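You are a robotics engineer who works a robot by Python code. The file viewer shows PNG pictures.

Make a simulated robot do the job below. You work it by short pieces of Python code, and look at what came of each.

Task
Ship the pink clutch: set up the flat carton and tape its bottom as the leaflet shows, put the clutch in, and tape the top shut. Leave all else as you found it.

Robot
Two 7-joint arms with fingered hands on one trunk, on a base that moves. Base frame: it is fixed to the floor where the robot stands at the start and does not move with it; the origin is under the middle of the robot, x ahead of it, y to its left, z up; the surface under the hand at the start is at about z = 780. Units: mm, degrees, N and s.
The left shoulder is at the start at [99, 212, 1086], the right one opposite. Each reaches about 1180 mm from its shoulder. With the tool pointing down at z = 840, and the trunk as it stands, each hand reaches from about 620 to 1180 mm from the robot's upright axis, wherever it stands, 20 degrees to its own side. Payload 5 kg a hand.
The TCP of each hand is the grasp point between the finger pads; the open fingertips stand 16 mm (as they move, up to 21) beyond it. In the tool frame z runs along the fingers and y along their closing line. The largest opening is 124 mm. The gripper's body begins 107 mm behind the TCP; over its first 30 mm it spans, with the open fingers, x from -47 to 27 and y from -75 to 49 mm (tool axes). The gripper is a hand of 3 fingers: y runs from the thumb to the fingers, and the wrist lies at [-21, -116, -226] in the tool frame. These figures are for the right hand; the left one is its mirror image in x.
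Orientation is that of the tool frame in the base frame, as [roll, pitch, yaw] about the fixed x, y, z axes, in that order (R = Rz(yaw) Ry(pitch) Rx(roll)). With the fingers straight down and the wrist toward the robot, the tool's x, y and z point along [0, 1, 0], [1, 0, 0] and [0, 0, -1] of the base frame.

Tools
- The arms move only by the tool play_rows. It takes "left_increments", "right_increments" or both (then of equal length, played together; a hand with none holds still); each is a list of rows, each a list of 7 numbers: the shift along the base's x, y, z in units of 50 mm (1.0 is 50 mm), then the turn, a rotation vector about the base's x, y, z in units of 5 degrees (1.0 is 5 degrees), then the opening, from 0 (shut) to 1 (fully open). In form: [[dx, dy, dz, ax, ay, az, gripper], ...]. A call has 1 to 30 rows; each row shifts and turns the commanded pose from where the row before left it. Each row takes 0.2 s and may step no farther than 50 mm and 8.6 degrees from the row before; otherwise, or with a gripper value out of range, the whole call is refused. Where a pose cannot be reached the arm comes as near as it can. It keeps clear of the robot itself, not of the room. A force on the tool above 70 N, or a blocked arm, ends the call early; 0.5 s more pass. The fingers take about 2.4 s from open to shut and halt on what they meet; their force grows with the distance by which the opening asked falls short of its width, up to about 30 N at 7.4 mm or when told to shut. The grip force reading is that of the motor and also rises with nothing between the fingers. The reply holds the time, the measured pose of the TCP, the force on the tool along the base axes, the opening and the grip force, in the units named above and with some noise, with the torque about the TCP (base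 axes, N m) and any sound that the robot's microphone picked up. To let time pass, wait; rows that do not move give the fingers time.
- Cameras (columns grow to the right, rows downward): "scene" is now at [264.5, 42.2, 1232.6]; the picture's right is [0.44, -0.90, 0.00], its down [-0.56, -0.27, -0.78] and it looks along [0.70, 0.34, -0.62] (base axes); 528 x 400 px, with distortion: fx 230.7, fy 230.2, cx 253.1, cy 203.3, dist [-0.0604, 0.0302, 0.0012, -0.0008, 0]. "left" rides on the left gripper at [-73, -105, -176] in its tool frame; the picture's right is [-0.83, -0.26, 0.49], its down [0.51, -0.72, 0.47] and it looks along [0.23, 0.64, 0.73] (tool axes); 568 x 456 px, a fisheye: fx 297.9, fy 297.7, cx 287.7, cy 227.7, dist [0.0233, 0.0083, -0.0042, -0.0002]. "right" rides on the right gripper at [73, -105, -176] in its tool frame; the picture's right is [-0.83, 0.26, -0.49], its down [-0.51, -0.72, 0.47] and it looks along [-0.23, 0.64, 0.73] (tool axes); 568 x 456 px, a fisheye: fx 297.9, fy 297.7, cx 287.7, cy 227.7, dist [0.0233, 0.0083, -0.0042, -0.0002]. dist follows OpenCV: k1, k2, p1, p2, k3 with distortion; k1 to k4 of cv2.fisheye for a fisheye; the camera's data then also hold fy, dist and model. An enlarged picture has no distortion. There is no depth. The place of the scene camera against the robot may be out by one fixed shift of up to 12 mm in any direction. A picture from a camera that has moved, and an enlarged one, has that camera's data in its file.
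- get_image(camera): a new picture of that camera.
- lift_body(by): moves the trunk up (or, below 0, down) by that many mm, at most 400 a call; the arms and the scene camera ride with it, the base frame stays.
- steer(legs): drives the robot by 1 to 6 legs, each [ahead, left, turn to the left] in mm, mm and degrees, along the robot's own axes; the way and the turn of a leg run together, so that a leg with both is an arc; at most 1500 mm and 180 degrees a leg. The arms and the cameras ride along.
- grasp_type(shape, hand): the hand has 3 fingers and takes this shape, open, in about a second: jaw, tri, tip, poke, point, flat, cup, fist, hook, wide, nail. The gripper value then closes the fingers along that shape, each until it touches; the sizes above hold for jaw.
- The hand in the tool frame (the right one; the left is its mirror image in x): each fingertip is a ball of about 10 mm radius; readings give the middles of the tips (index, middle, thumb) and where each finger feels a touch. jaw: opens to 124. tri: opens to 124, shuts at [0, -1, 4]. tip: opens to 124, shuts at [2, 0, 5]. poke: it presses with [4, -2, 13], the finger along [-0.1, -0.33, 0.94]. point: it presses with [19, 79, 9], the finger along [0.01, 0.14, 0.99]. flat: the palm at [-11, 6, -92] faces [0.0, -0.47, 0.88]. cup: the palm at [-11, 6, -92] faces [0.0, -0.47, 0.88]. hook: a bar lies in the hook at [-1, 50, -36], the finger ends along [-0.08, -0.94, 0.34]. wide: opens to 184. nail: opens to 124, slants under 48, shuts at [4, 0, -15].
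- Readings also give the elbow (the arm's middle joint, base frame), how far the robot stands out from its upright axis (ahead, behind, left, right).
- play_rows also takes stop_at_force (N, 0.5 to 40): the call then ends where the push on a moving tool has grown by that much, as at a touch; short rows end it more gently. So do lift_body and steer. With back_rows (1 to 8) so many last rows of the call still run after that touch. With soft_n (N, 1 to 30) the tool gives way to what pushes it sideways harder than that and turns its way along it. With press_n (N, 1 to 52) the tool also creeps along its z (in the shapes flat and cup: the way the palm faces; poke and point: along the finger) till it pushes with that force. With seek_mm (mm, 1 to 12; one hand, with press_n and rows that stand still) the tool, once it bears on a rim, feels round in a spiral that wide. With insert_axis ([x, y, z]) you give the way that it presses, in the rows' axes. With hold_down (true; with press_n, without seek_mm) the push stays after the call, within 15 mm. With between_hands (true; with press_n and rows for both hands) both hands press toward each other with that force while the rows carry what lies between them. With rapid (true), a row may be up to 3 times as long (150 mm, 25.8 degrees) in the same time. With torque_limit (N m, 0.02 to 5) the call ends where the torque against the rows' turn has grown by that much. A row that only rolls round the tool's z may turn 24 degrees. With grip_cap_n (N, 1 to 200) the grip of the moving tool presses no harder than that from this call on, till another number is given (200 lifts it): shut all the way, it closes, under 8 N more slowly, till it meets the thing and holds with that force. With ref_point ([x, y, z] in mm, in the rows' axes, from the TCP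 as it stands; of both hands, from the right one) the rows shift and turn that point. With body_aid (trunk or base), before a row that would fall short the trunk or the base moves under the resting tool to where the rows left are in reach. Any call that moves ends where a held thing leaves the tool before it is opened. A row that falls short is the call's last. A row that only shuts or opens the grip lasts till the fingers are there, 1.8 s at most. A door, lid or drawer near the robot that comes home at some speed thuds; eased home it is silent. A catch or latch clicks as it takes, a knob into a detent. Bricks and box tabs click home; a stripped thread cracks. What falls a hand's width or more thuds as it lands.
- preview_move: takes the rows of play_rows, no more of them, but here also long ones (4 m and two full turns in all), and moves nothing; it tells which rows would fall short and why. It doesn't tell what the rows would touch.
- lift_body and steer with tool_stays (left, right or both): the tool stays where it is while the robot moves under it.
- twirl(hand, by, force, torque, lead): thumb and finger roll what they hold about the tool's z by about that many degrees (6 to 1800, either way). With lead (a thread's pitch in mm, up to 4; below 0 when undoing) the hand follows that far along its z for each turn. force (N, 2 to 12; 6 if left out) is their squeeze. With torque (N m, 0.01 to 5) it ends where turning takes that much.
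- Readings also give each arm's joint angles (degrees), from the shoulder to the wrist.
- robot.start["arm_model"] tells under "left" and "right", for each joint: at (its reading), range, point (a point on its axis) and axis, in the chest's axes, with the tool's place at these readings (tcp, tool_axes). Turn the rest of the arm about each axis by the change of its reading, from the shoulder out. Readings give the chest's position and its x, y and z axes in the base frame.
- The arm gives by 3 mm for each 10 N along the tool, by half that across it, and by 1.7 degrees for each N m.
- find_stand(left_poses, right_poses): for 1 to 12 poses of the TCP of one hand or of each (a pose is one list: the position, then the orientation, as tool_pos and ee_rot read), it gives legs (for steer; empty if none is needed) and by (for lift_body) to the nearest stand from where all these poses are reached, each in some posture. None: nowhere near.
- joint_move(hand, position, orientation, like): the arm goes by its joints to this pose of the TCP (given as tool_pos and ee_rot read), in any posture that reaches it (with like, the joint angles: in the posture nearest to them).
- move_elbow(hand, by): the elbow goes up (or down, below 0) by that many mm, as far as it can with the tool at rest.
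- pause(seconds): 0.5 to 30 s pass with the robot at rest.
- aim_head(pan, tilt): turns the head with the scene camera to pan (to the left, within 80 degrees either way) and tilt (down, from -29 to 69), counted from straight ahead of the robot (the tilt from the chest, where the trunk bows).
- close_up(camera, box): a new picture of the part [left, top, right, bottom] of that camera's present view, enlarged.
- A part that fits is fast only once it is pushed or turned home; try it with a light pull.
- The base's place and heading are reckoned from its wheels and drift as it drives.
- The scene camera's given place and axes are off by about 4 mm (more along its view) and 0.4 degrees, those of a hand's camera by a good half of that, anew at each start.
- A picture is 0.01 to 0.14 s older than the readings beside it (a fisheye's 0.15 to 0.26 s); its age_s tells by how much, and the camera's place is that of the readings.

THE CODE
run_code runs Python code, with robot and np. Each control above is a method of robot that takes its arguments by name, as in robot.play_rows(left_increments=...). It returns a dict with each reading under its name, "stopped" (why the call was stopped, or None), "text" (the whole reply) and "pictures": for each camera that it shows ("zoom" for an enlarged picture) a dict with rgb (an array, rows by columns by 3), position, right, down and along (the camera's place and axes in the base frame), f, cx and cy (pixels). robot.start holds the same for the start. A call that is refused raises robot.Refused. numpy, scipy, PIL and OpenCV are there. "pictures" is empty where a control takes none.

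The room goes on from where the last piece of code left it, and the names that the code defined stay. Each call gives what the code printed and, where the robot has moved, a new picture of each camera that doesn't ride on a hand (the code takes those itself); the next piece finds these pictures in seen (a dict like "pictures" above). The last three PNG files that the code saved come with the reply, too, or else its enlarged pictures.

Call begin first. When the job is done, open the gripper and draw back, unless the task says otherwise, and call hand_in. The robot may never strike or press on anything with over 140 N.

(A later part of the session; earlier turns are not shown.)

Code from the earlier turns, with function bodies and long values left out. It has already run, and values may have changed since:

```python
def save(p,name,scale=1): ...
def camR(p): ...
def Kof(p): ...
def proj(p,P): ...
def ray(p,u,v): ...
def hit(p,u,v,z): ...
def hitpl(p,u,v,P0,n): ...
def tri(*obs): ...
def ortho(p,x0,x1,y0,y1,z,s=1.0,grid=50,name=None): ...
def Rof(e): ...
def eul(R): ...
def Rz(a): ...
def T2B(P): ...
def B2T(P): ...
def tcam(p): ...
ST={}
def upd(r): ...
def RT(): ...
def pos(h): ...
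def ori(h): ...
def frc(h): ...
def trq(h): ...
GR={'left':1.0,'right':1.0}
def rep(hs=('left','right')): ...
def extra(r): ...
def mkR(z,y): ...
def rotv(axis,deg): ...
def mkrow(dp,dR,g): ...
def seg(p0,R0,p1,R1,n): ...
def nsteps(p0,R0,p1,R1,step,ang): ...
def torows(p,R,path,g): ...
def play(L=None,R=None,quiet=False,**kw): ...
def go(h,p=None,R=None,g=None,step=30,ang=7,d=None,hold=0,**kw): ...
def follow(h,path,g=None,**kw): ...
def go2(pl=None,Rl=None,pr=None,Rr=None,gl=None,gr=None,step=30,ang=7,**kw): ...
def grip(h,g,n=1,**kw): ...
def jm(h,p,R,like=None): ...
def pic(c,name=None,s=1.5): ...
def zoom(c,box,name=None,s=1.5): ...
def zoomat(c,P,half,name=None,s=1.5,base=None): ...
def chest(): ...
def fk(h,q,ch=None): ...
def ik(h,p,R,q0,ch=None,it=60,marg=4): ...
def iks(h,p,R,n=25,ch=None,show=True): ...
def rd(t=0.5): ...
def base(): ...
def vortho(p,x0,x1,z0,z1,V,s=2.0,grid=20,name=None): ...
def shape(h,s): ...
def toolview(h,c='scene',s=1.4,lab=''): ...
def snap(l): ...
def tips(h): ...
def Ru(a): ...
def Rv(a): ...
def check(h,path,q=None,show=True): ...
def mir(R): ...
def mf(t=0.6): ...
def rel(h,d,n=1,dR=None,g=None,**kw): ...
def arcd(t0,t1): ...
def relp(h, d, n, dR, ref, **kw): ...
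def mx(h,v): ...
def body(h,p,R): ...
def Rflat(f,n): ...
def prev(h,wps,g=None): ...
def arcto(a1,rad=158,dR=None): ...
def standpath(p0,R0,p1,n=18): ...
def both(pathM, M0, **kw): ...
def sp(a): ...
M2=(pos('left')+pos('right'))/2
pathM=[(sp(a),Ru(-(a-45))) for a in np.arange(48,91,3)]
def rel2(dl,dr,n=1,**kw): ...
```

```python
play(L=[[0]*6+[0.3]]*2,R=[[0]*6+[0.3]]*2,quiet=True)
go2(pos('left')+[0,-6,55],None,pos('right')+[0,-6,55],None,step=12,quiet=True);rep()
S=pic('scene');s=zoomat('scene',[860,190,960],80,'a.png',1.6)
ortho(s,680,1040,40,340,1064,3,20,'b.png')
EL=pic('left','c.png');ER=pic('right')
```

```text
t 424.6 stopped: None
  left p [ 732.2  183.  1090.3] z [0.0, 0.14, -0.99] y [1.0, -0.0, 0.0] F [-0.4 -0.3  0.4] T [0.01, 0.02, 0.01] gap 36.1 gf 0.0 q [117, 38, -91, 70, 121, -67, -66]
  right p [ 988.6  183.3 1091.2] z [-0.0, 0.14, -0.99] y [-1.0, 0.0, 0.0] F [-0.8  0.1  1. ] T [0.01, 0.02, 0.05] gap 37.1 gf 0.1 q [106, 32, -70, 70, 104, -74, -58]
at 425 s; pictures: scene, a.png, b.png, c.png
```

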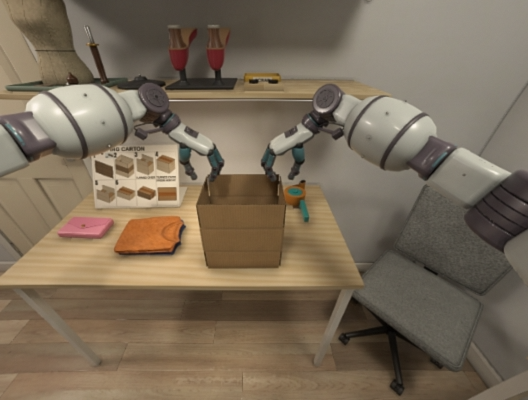

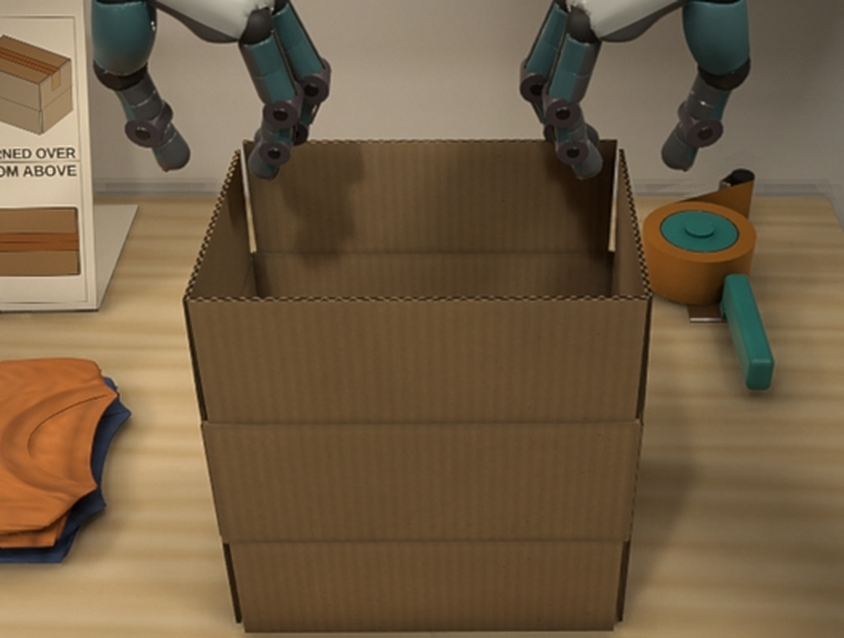

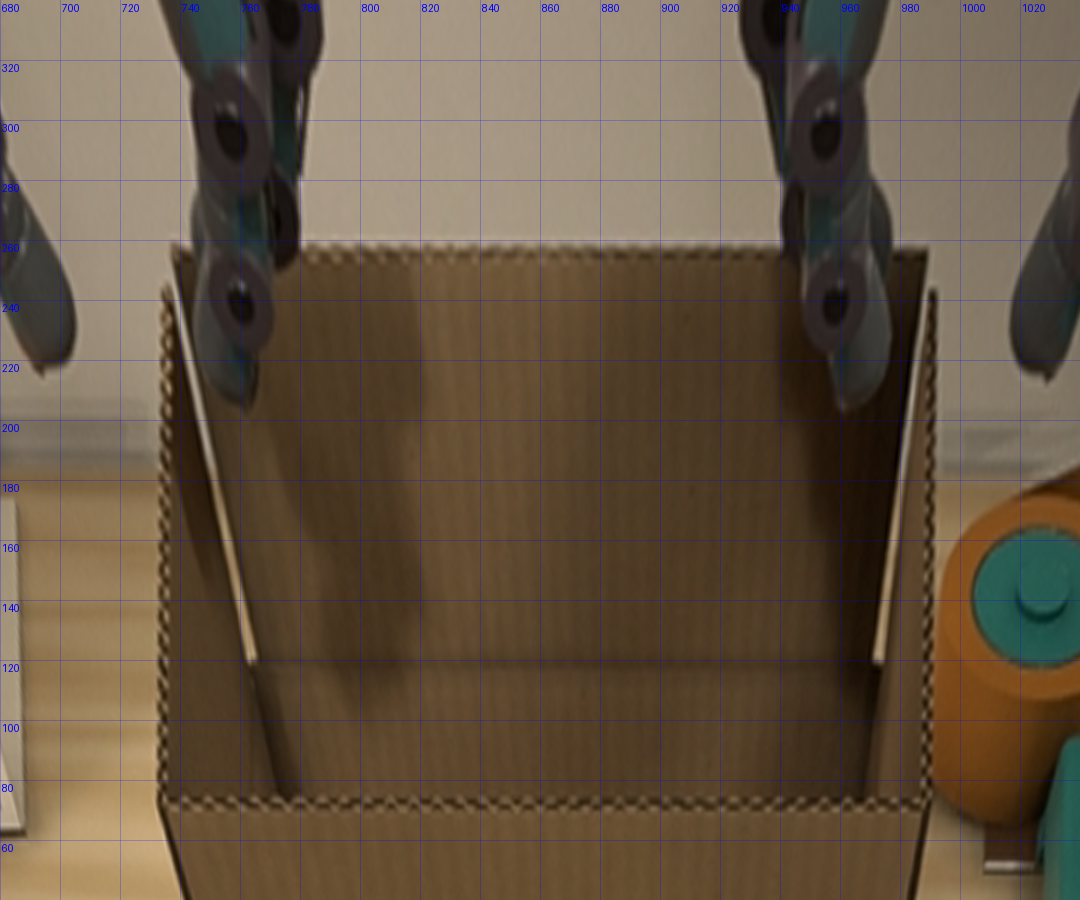

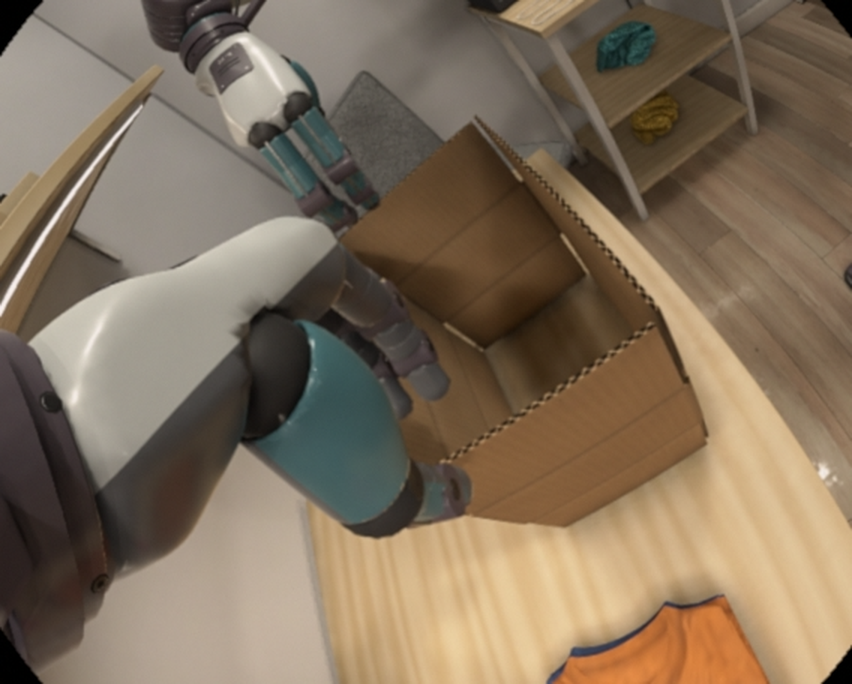

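```python
def go2p(pathL,pathR,**kw):
    return play(L=torows(pos('left'),ori('left'),pathL,GR['left']),R=torows(pos('right'),ori('right'),pathR,GR['right']),**kw)
def foldpose(side,hinge,beta,tilt,rad=68,pitch=10,off=12):
    # side=+1: left hand, flap falls toward +U
    b=np.radians(beta);c=np.array(hinge,float)+rad*np.array([side*np.sin(b),0,np.cos(b)])+off*np.array([-side*np.cos(b),0,np.sin(b)])
    R=Rv(-side*tilt)@Ru(pitch)@mkR([0,0,-1],[side,0,0])
    return c-R@np.array([0,5,5.]),R
HL=[734,168,969];HR=[990,168,969]
go2(pos('left')+[-45,-10,0],None,pos('right')+[45,-10,0],None,quiet=True)
play(L=[[0]*6+[0]]*2,R=[[0]*6+[0]]*2,quiet=True,grip_cap_n=20)
a=foldpose(1,HL,-12,35);b=foldpose(-1,HR,-12,35)
go2(a[0],a[1],b[0],b[1],step=15,quiet=True);rep()
tl=lambda be:np.interp(be,[0,90],[35,10])
bs=np.arange(-8,46,4)
go2p([foldpose(1,HL,x,tl(x)) for x in bs],[foldpose(-1,HR,x,tl(x)) for x in bs],quiet=True);print(mf())
s=zoomat('scene',[860,170,960],80,'a.png',1.6)
```

```text
t 429.9 stopped: None
  left p [ 700.9  168.  1033.7] z [0.56, 0.17, -0.81] y [0.82, 0.0, 0.57] F [-0.2  0.4  0.3] T [-0.01, 0.01, 0.02] gap 0.0 gf 20.2 q [94, 46, -70, 67, 146, -63, -90]
  right p [1025.   166.3 1034. ] z [-0.56, 0.17, -0.81] y [-0.82, -0.0, 0.57] F [-0.   0.1 -0.6] T [-0.01, -0.02, -0.02] gap 0.2 gf 19.6 q [85, 39, -53, 70, 129, -65, -80]
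(array([-3.5, -0.2,  2.3]), array([4. , 0. , 1.9]))
at 434 s; pictures: scene, a.png
```

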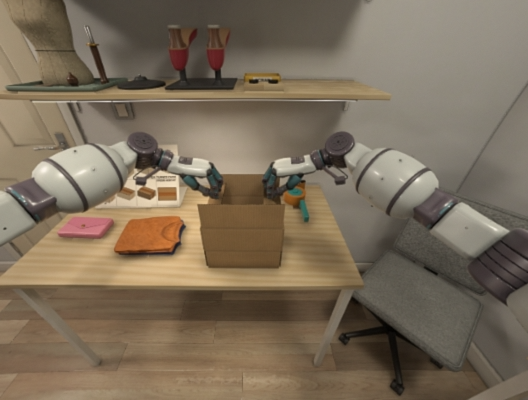

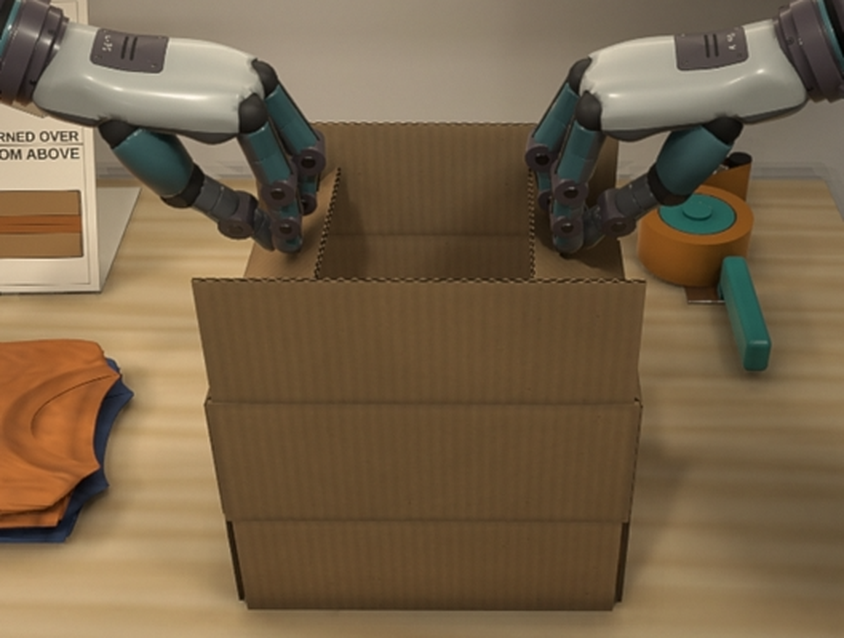

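```python
bs=np.arange(48,109,4)
go2p([foldpose(1,HL,x,tl(x)) for x in bs],[foldpose(-1,HR,x,tl(x)) for x in bs],quiet=True);print(mf());rep()
pic('left','b.png')
bs=np.arange(100,50,-8)
go2p([foldpose(1,HL,x,10) for x in bs],[foldpose(-1,HR,x,10) for x in bs],quiet=True);print(mf())
go2(pos('left')+[-20,0,30],None,pos('right')+[20,0,30],None,quiet=True)
s=zoomat('scene',[860,170,960],80,'a.png',1.6);EL=pic('left','c.png');ER=pic('right')
```

```text
(array([ 0.1, -0.7,  3. ]), array([-0.9,  0.7,  2.6]))
t 437.9 stopped: None
  left p [797.7 166.9 963.9] z [0.17, 0.18, -0.97] y [0.99, -0.0, 0.17] F [ 0.1 -0.7  3. ] T [0.01, 0.02, 0.02] gap 0.0 gf 19.9 q [101, 38, -82, 74, 119, -55, -70]
  right p [925.8 167.2 963.7] z [-0.17, 0.17, -0.97] y [-0.98, 0.0, 0.18] F [-0.9  0.7  2.6] T [0.02, -0.02, 0.03] gap 0.2 gf 20.5 q [94, 32, -70, 74, 106, -59, -63]
(array([0.3, 0.4, 0.9]), array([-0.8, -0. ,  0.2]))
at 444 s; pictures: scene, b.png, a.png, c.png
```

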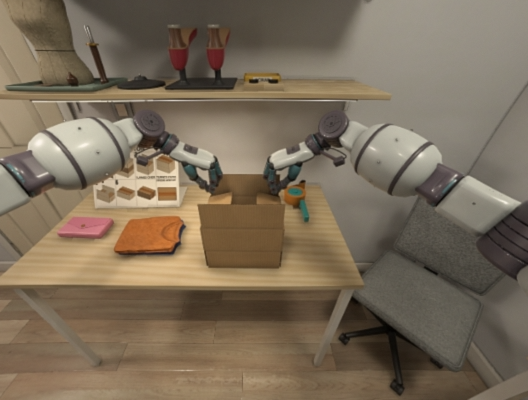

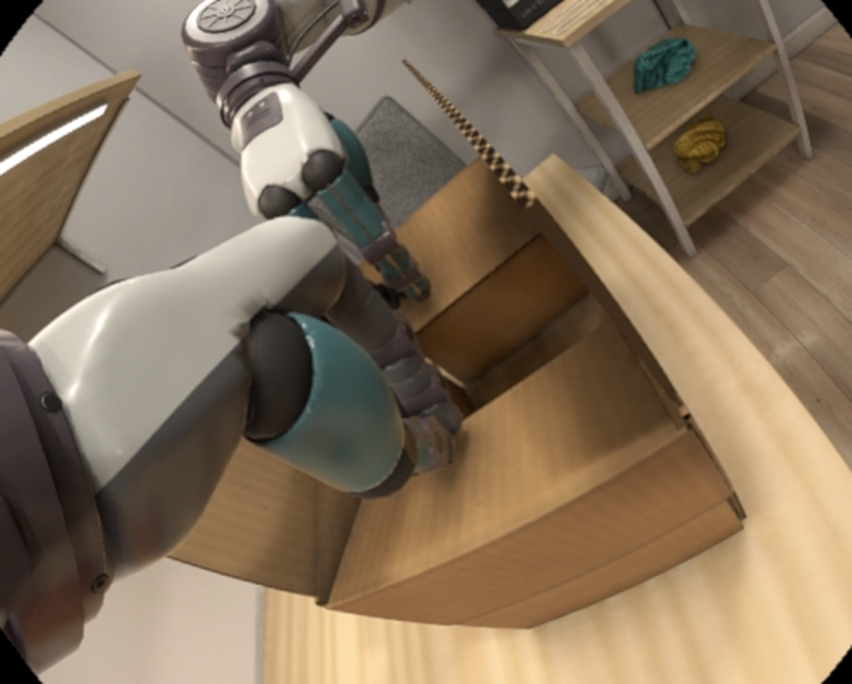

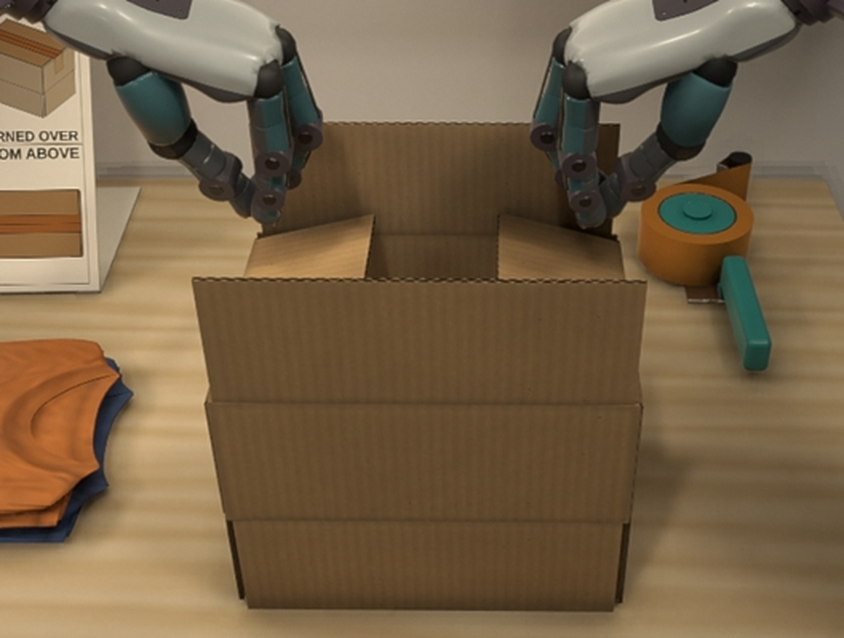

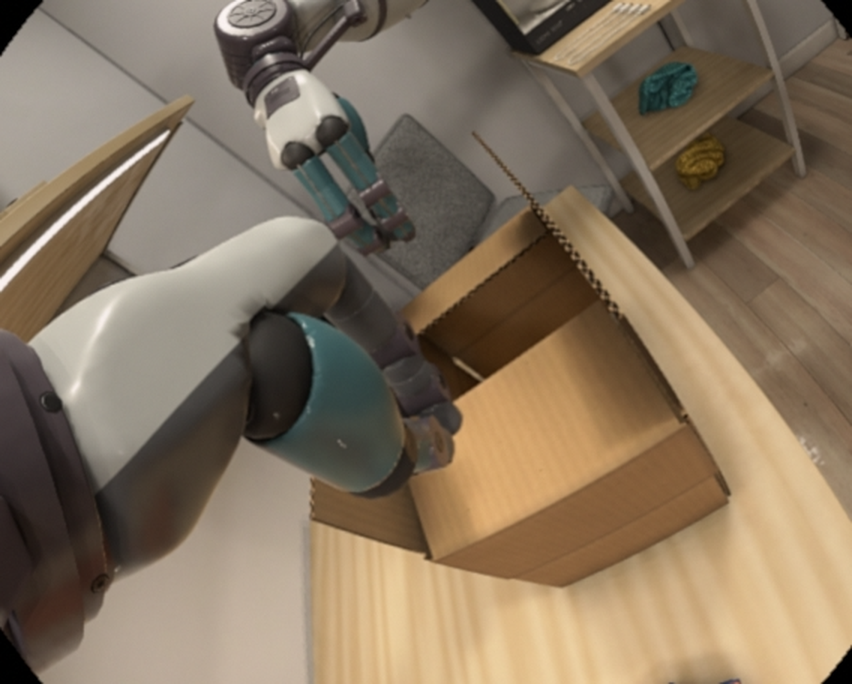

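```python
a=foldpose(1,HL,66,10);b=foldpose(-1,HR,66,10);go2(a[0],a[1],b[0],b[1],step=15,quiet=True)
bs=np.arange(72,125,4)
tl2=lambda be:np.interp(be,[90,124],[10,4])
go2p([foldpose(1,HL,x,tl2(x)) for x in bs],[foldpose(-1,HR,x,tl2(x)) for x in bs],quiet=True);print(mf(1.0));rep()
bs=np.arange(116,60,-8)
go2p([foldpose(1,HL,x,tl2(x)) for x in bs],[foldpose(-1,HR,x,tl2(x)) for x in bs],quiet=True)
go2(pos('left')+[-40,0,40],None,pos('right')+[40,0,40],None,quiet=True)
s=zoomat('scene',[860,170,960],80,'a.png',1.6);EL=pic('left','c.png');ER=pic('right')
```

```text
(array([ 0.2, -0.1,  3.1]), array([-0.8,  0.7,  2.9]))
t 452.7 stopped: None
  left p [792.7 166.9 948.6] z [0.07, 0.17, -0.98] y [1.0, -0.0, 0.07] F [ 0.2 -0.1  3.1] T [-0.05, 0.02, -0.01] gap 0.0 gf 20.1 q [103, 37, -86, 74, 114, -55, -67]
  right p [929.9 167.8 947.9] z [-0.07, 0.18, -0.98] y [-1.0, 0.01, 0.08] F [-0.8  0.7  2.9] T [-0.04, -0.02, -0.02] gap 0.2 gf 20.1 q [96, 31, -74, 74, 102, -59, -60]
at 458 s; pictures: scene, a.png, c.png
```

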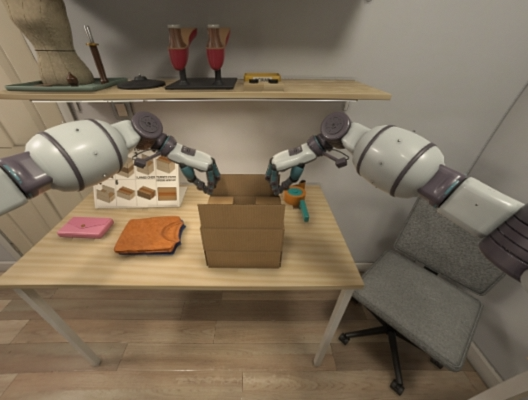

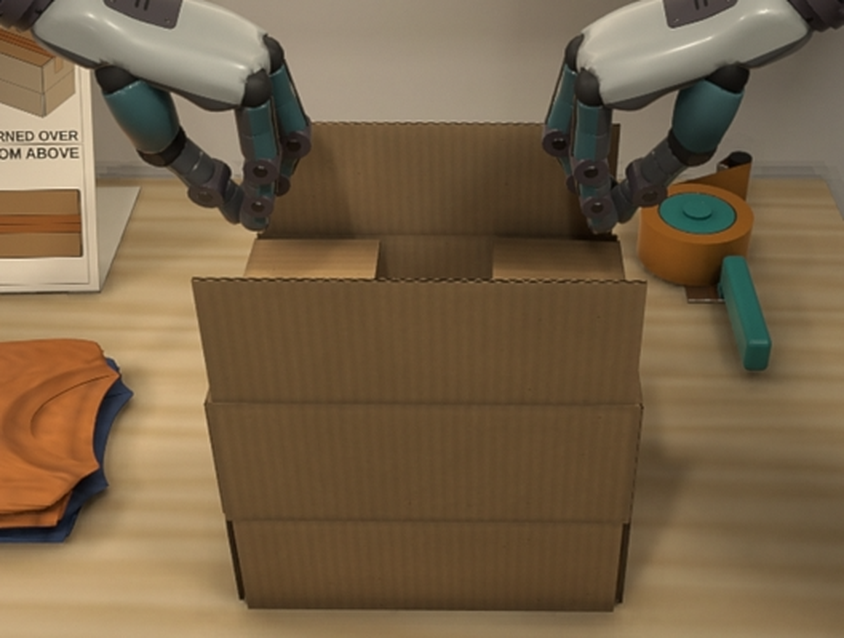

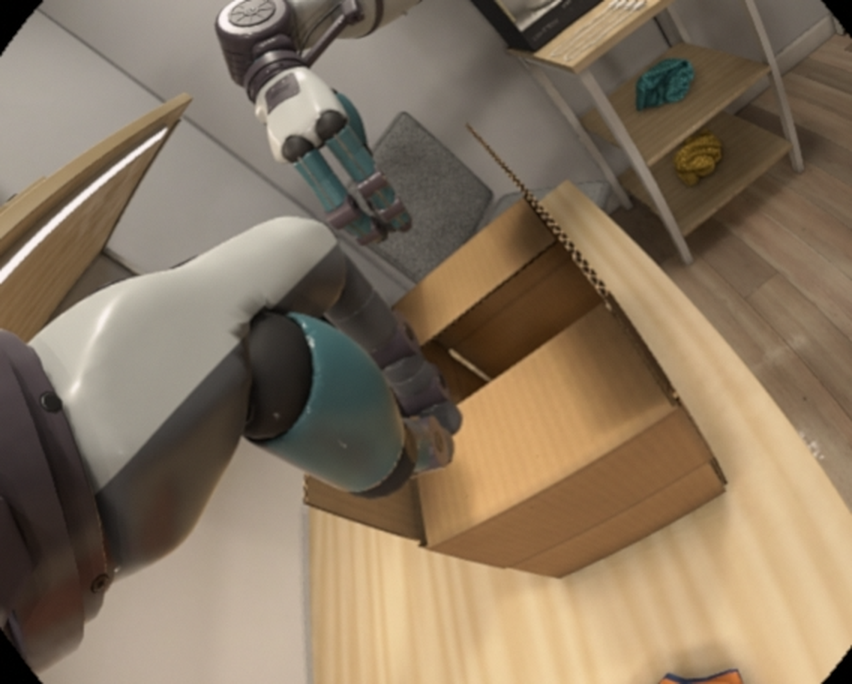

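```python
go2([600,60,1080],None,[1000,100,1110],None,quiet=True)
grip('right',0.35,quiet=True)
Rn=Ru(8)@mkR([0,0,-1],[0,1,0])
Cb=np.array([862,165,0.])
def turnpath(p0,R0,C,ang,shift=(0,0,0),n=18):
    return [(C+Rz(ang*i/n)@(p0-C)+np.array(shift,float)*i/n,Rz(ang*i/n)@R0) for i in range(1,n+1)]
pg=np.array([862,73,1042.])
prev('right',[(pg+[0,0,60],Rn),(pg,Rn)]+turnpath(pg,Rn,Cb,90))
go('right',pg+[0,-5,60],Rn,quiet=True,hold=2);rep()
ER=pic('right','b.png');s=zoomat('scene',[860,120,1000],80,'a.png',1.6)
```

```text
every row is in reach
right fingertips at the last pose, as now bent (base frame): [[1375.0, -79.0, 1042.0], [1381.0, -55.0, 1042.0], [1437.0, -89.0, 1034.0]]
t 468.3 stopped: None
  left p [ 599.8   57.8 1081.5] z [0.17, 0.17, -0.97] y [0.99, -0.0, 0.17] F [ 0.7 -0.4 -0.5] T [0.02, -0.0, -0.03] gap 0.0 gf 20.2 q [106, 62, -78, 90, 126, -66, -72]
  right p [ 861.5   67.  1101.8] z [-0.01, 0.14, -0.99] y [-0.0, 0.99, 0.14] F [ 1.2  0.1 -0.6] T [0.04, 0.02, 0.01] gap 40.4 gf 0.0 q [108, 29, -79, 110, 44, -89, 76]
at 470 s; pictures: scene, b.png, a.png
```

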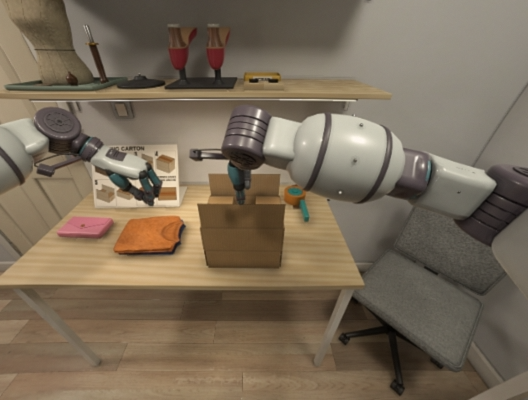

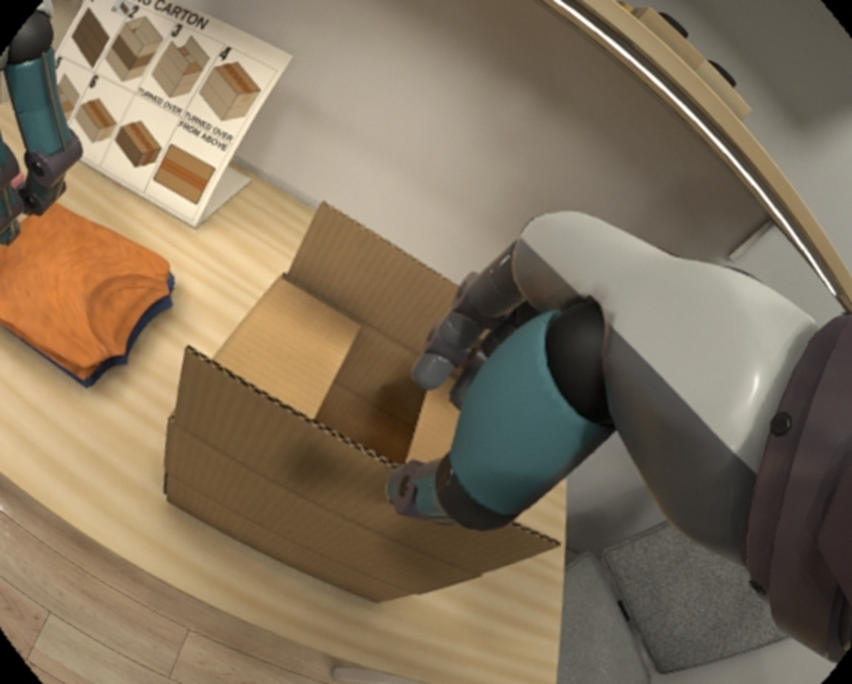

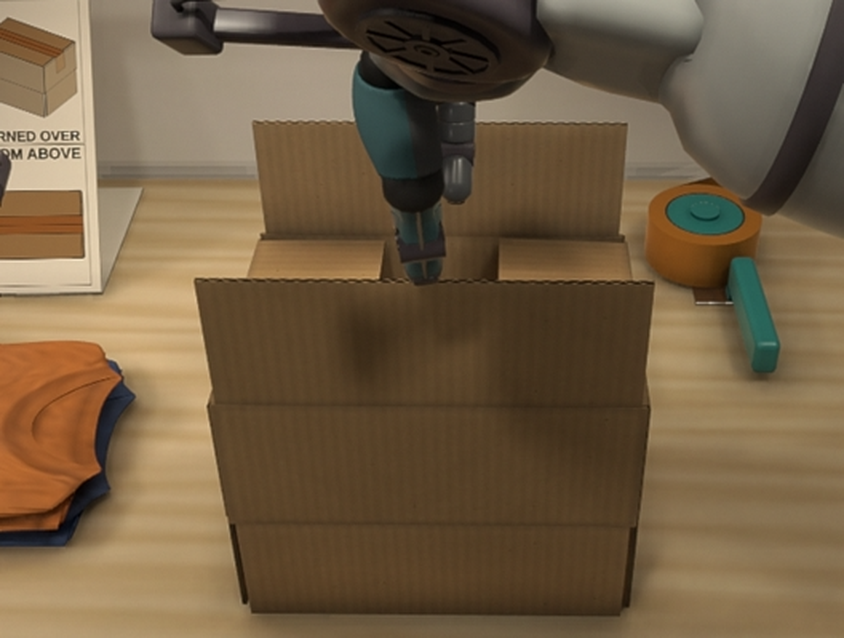

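```python
a=tri((ER,188/1.5,348/1.5),(s,196/1.6,280/1.6));b=tri((ER,559/1.5,544/1.5),(s,654/1.6,283/1.6));c=tri((ER,324/1.5,202/1.5),(s,253/1.6,122/1.6));print(a,b,c)
vn=(a[0][1]+b[0][1])/2;un=(a[0][0]+b[0][0])/2
pg=np.array([un,vn,1040.]);Cb=np.array([un,vn+91,0])
go('right',pg,Rn,step=12,quiet=True)
grip('right',0.1,quiet=True,grip_cap_n=14);grip('right',0,3,grip_cap_n=14);rep('right')
go('right',d=[0,0,1.5],quiet=True)
follow('right',turnpath(pos('right'),ori('right'),Cb,90,shift=np.array([860,175,0])-Cb,n=30),quiet=True);print(mf());rep('right')
s=zoomat('scene',[860,170,940],90,'a.png',1.6)
```

```text
(array([ 739.7,   61.4, 1072.5]), array([1.1, 1.1])) (array([ 986.3,   65.3, 1064.2]), array([2., 2.])) (array([ 746.5,  221.3, 1082.1]), array([1.8, 1.8]))
   >> left_mean force: [0.06, 0.33, 0.12]
   >> right_mean force: [-0.07, -0.01, -0.05]
   >> right_touch: [[8.0, 1.7, 3.0], [-14.7, 2.2, 2.6], [0.1, -1.6, 4.2]]
   >> right joints allow a turn about the tool's z of: [100.0, -230.0]
t 477.1 stopped: None
  right p [ 863.6   62.8 1039.7] z [0.0, 0.14, -0.99] y [-0.0, 0.99, 0.14] F [-0.3 -0.3 -0.1] T [-0.04, 0.01, -0.02] gap 3.0 gf 14.4 q [104, 30, -82, 110, 39, -87, 78]
(array([-0.5,  0.8, -0.1]), array([ 0.2, -0.3, -1. ]))
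t 485.6 stopped: None
  right p [ 951.5  174.9 1041. ] z [-0.14, 0.0, -0.99] y [-0.99, -0.0, 0.14] F [ 0.2 -0.3 -1. ] T [0.03, -0.04, -0.03] gap 2.6 gf 14.2 q [103, 28, -72, 64, 114, -73, -61]
at 487 s; pictures: scene, a.png
```

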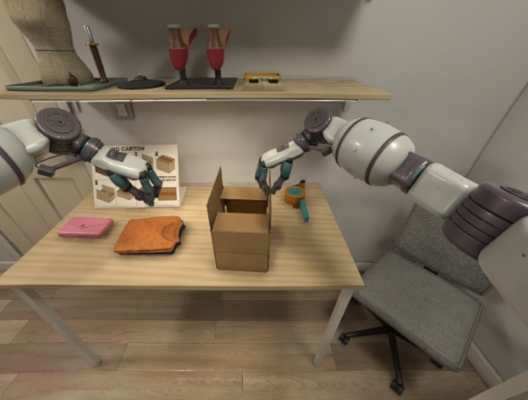

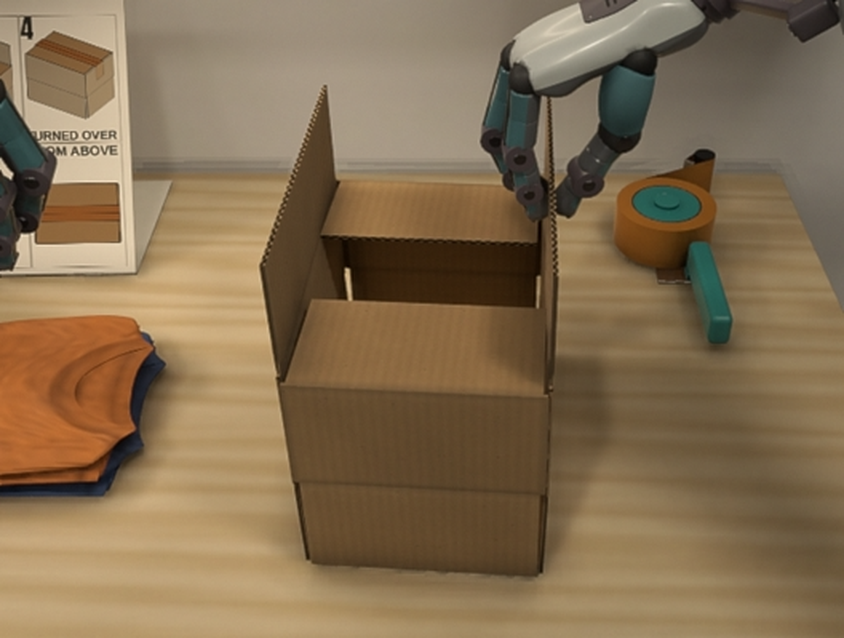

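```python
ortho(s,720,1000,0,360,970,2.5,20,'a.png');ER=pic('right','b.png');ortho(ER,720,1000,0,360,970,2.5,20,'c.png');
```

```text
at 489 s; pictures: a.png, b.png, c.png
```

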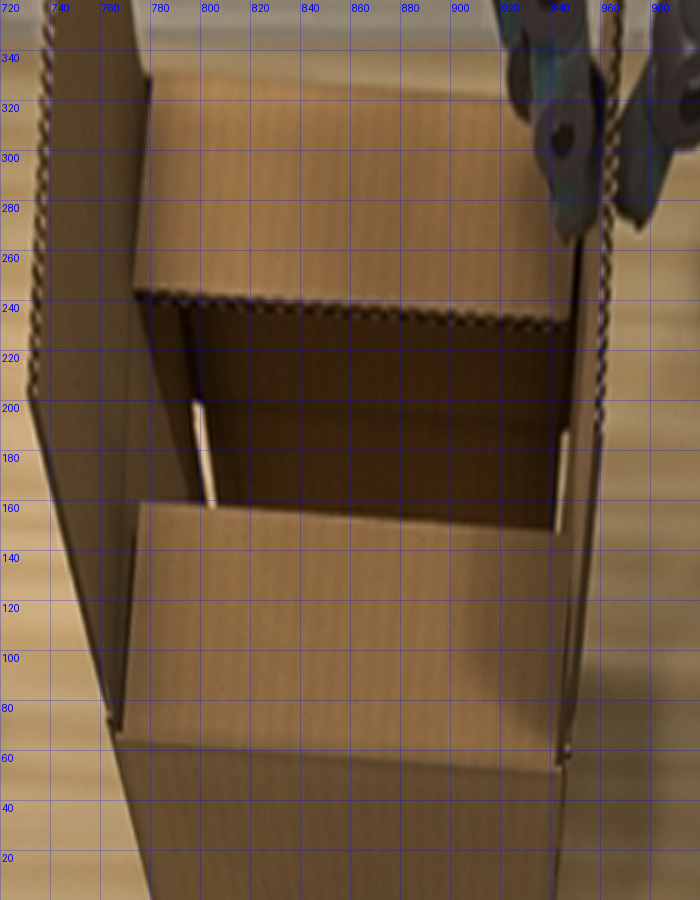

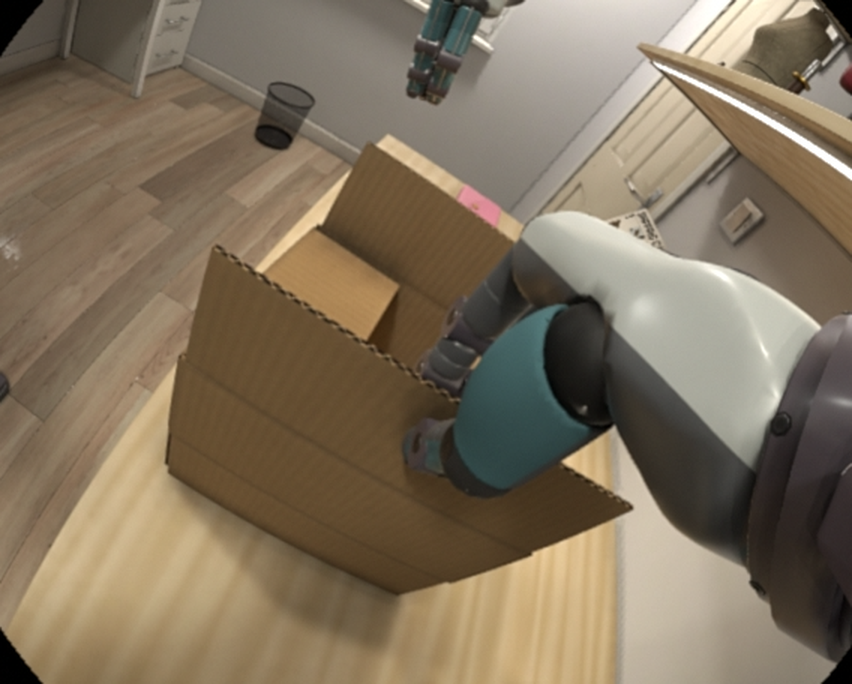

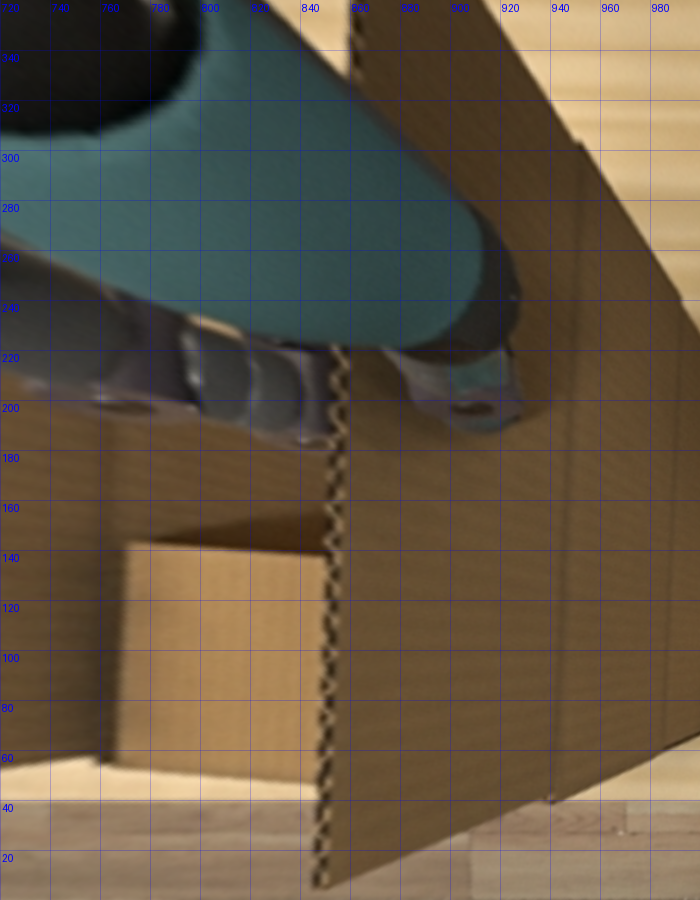

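```python
follow('right',turnpath(pos('right'),ori('right'),np.array([860,175,0.]),3.3,n=4),quiet=True)
go('right',d=[0,0,-2],quiet=True)
grip('right',0.3,2,quiet=True);go('right',d=[5,0,60],step=12,quiet=True);go('right',d=[60,0,0],quiet=True);grip('right',0,2,quiet=True,grip_cap_n=20)
go('left',[700,170,1100],quiet=True,hold=2);rep()
S=pic('scene');s=zoomat('scene',[860,170,960],90,'a.png',1.6);ER=pic('right','b.png');EL=pic('left','c.png')
```

```text
t 504.1 stopped: None
  left p [ 701.   171.5 1100.4] z [0.17, 0.17, -0.97] y [0.99, -0.0, 0.17] F [0.  0.3 0.1] T [0.01, -0.01, -0.02] gap 0.0 gf 20.1 q [109, 44, -78, 72, 123, -68, -70]
  right p [1015.6  181.3 1099.1] z [-0.14, -0.01, -0.99] y [-0.99, -0.06, 0.14] F [ 0.1 -0.2  0.2] T [-0.04, -0.02, 0.0] gap 0.0 gf 20.0 q [106, 30, -69, 59, 117, -82, -66]
at 507 s; pictures: scene, a.png, b.png, c.png
```

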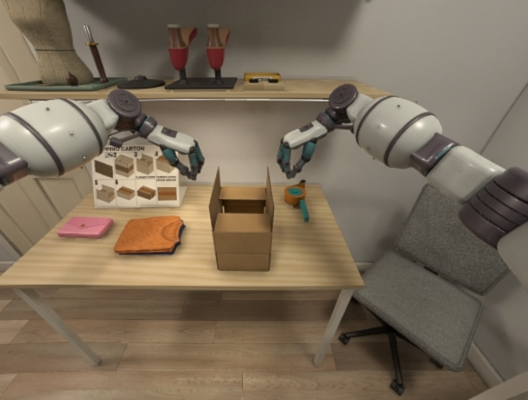

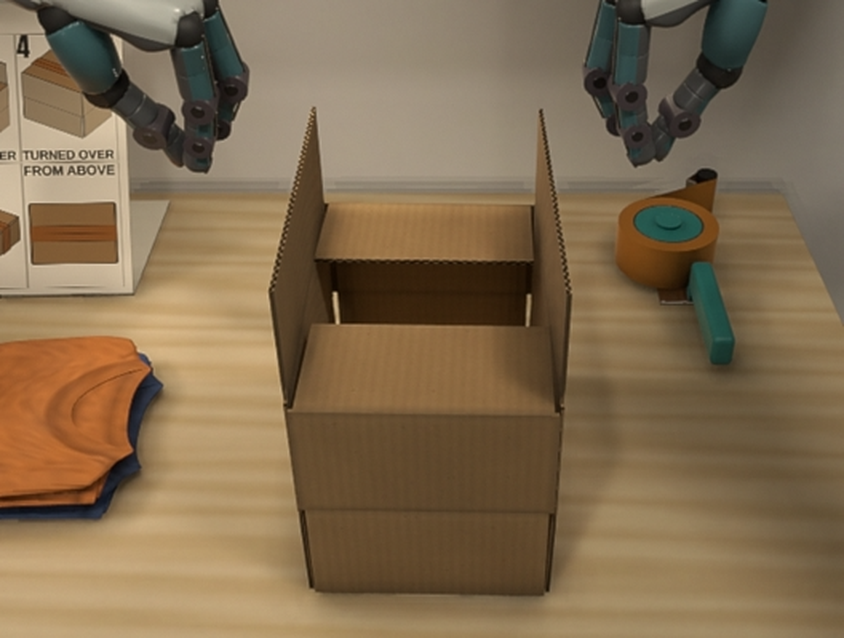

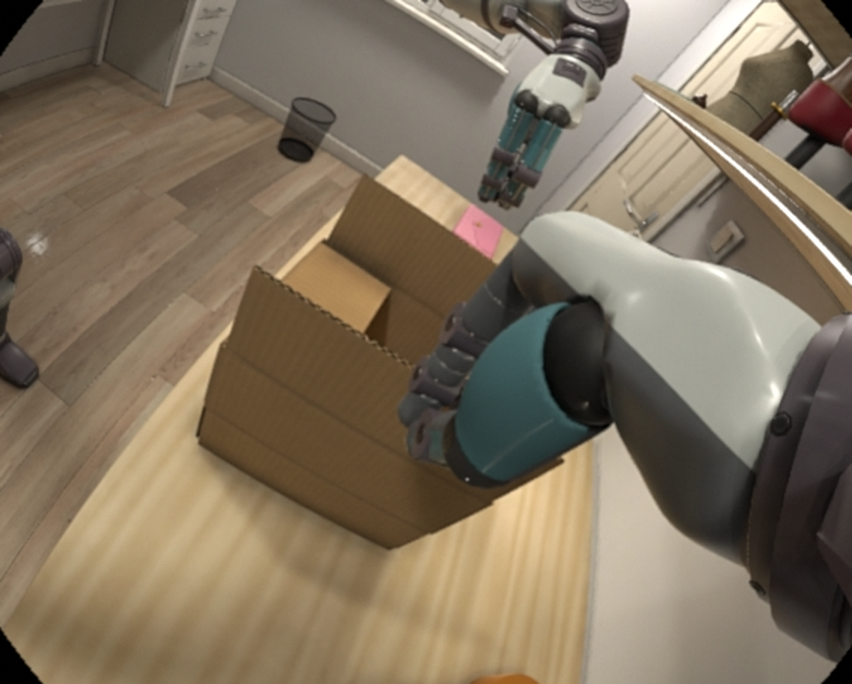

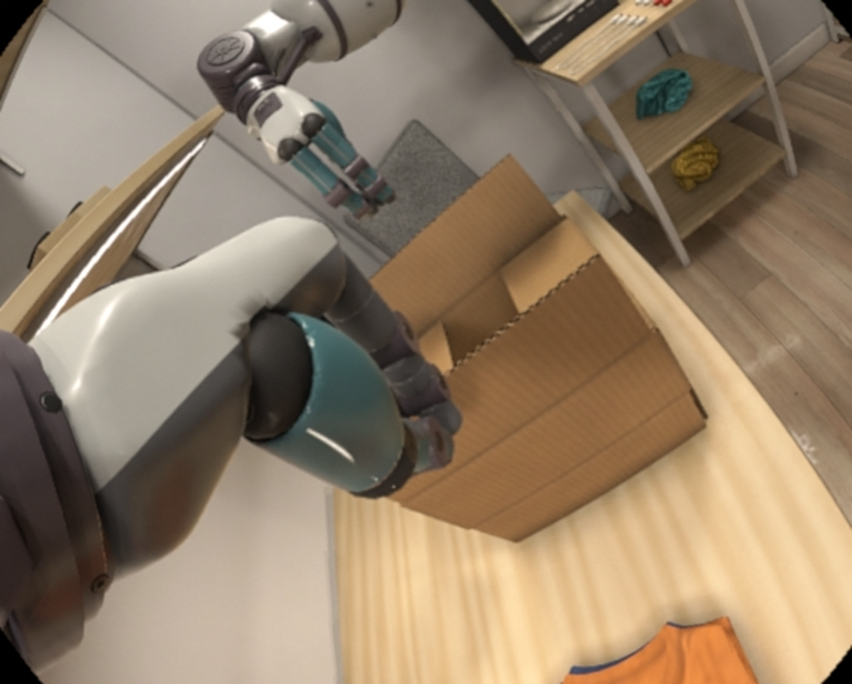

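```python
pts={'NL':[(EL,597/1.5,255/1.5),(ER,362/1.5,176/1.5),(s,271/1.6,291/1.6)],'NR':[(EL,510/1.5,154/1.5),(ER,255/1.5,266/1.5),(s,571/1.6,293/1.6)],'FR':[(ER,563/1.5,460/1.5),(s,541/1.6,108/1.6)]}
for k,o in pts.items():
    print(k,'all',tri(*o),'hands',tri(*o[:2]))
    X=tri(*o[:2])[0];print('   scene px',proj(s,X)*1.6,o[-1][1]*1.6,o[-1][2]*1.6)
print('bottom corners', hit(EL,706/1.5,428/1.5,780),hit(EL,517/1.5,541/1.5,780),hit(ER,200/1.5,445/1.5,780),hit(ER,392/1.5,548/1.5,780))
print(hit(s,310/1.6,589/1.6,780),hit(s,549/1.6,591/1.6,780))
print('tips',proj(s,tips('left'))*1.6,proj(s,tips('right'))*1.6)
```

```text
NL all (array([ 773.4,   56.8, 1064.1]), array([1.9, 4. , 4.3])) hands (array([ 774.3,   55.5, 1061.3]), array([1.8, 1.8]))
   scene px [273.4 303. ] 271.0 291.0
NR all (array([ 953.8,   53.1, 1066. ]), array([2.5, 1.9, 2.9])) hands (array([ 952.8,   52. , 1064.1]), array([1.3, 1.3]))
   scene px [568.8 301.4] 571.0 293.0
FR all (array([ 951.3,  296.2, 1070.3]), array([2.7, 2.7])) hands (array([ 951.3,  296.2, 1070.3]), array([2.7, 2.7]))
   scene px [542.4 111.2] 541.0 108.0
bottom corners [770.8  57.  780. ] [769.4 307.8 780. ] [949.6  53.3 780. ] [941.8 305.1 780. ]
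[770.1  67.9 780. ] [953.2  64.6 780. ]
tips [[190.5 165.5]
 [190.9 143.3]
 [176.8 157. ]] [[640.4 159.7]
 [639.9 140.4]
 [656.5 151. ]]
at 507 s; pictures: none, as the robot has not moved
```

```python
SC=np.array([0,-6,-5.])
_tcam=tcam
def tcam(p):
    q=_tcam(p)
    return q
def pic(c,name=None,s=1.5):
    r=upd(robot.get_image(camera=c));p=tcam(r['pictures'][c])
    if c=='scene': p['position']=p['position']+SC
    if name: save(p,name,s)
    return p
def zoom(c,box,name=None,s=1.5):
    p=tcam(robot.close_up(camera=c,box=[int(b) for b in box])['pictures']['zoom'])
    if c=='scene': p['position']=p['position']+SC
    if name: save(p,name,s)
    return p
HL=[772,182,972];HR=[952,178,972]
tl=lambda be:np.interp(be,[0,90],[35,28])
F=lambda sd,H,x:foldpose(sd,H,x,tl(x),rad=np.interp(x,[0,90],[66,58]),off=13,pitch=6)
a=F(1,HL,-14);b=F(-1,HR,-14)
go2(a[0]+[-15,0,40],a[1],b[0]+[15,0,40],b[1],quiet=True);go2(a[0],a[1],b[0],b[1],step=15,quiet=True)
for bs in (np.arange(-10,43,4),np.arange(46,75,4),np.arange(78,87,4)):
    go2p([F(1,HL,x) for x in bs],[F(-1,HR,x) for x in bs],quiet=True);print(bs[-1],ST['stopped'],mf(),pos('left'),pos('right'))
s=zoomat('scene',[860,170,960],80,'a.png',1.6);pic('left','b.png');
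```

```text
42 None (array([-6.5, -0.5,  2. ]), array([ 6.5, -0.3,  2.5])) [ 793.7  182.3 1029.2] [ 927.9  176.5 1031.6]
74 None (array([-5.2, -0.8,  5.2]), array([ 3.7, -0.1,  4.9])) [ 819.7  182.  1004.5] [ 904.8  176.6 1004.2]
86 None (array([-2. , -0.4,  5.9]), array([ 2. , -0. ,  5.2])) [822.1 180.  992.3] [899.6 177.1 991.6]
at 524 s; pictures: scene, a.png, b.png
```

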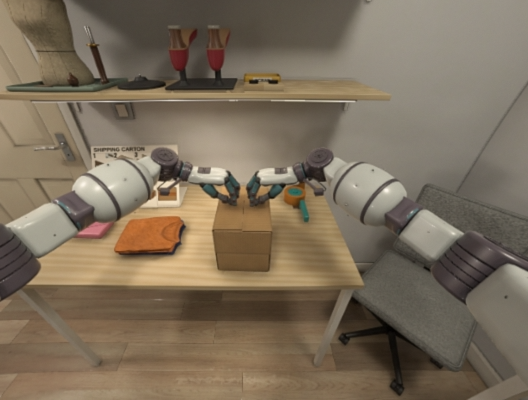

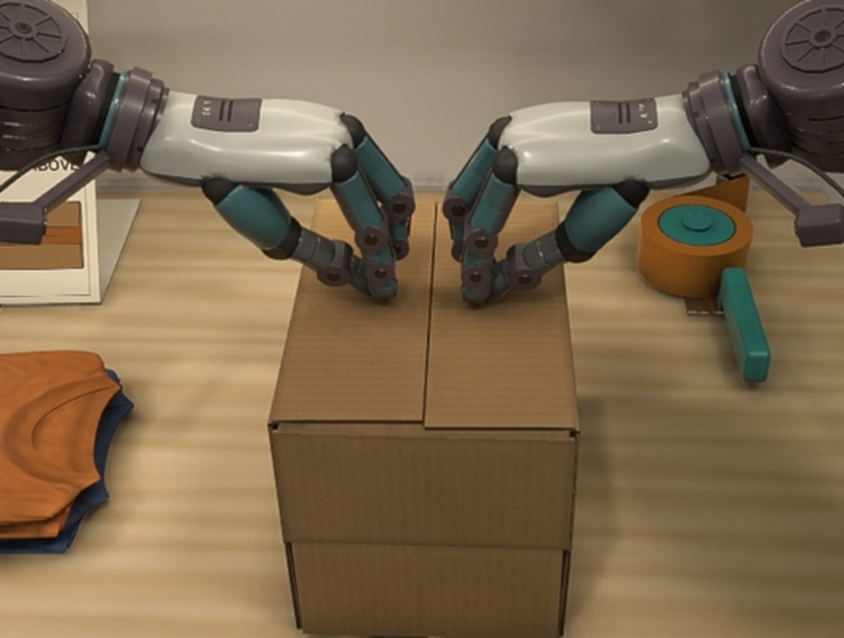

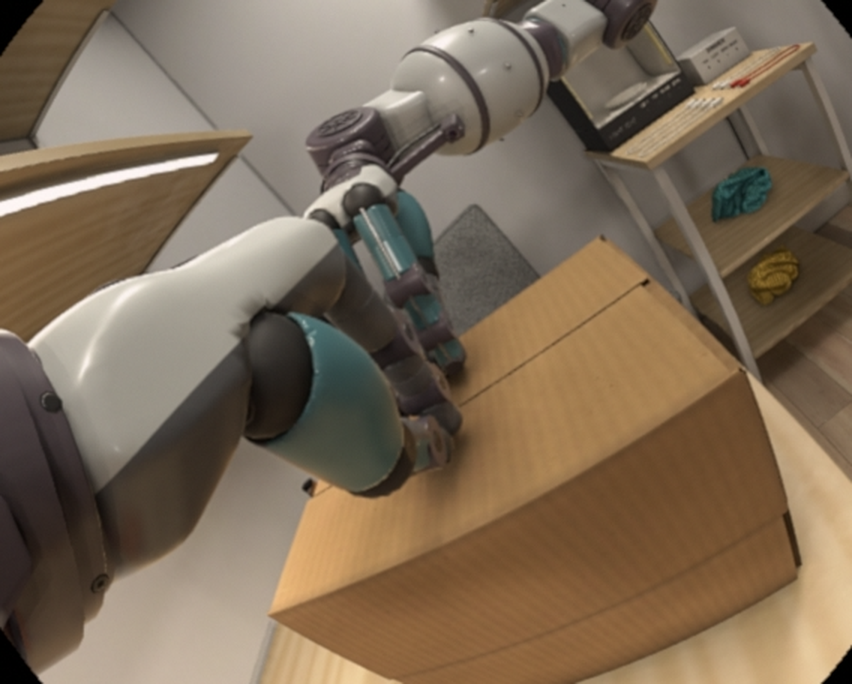

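```python
for i in range(4):
    rel2([0,0,-2.5],[0,0,-2.5],2,quiet=True);fl,fr=mf(0.8);print(fl,fr,tips('left')[:,2],tips('right')[:,2])
    if fl[2]+fr[2]>17: break
s=zoomat('scene',[860,120,940],60,'b.png',1.6)
rd(5);print(frc('left'),frc('right'))
go2(pos('left')+[-12,0,40],None,pos('right')+[12,0,40],None,step=6,quiet=True)
go2(pos('left')+[-70,0,40],None,pos('right')+[70,0,40],None,quiet=True)
s=zoomat('scene',[860,170,960],80,'a.png',1.6)
```

```text
[-3.2  2.8  8.9] [2.9 0.1 9.1] [989.8 992.2 988.6] [989.1 991.  986.8]
[-2.3  0.9  7.5] [ 2.9 -0.7  8.5]
at 537 s; pictures: scene, b.png, a.png
```

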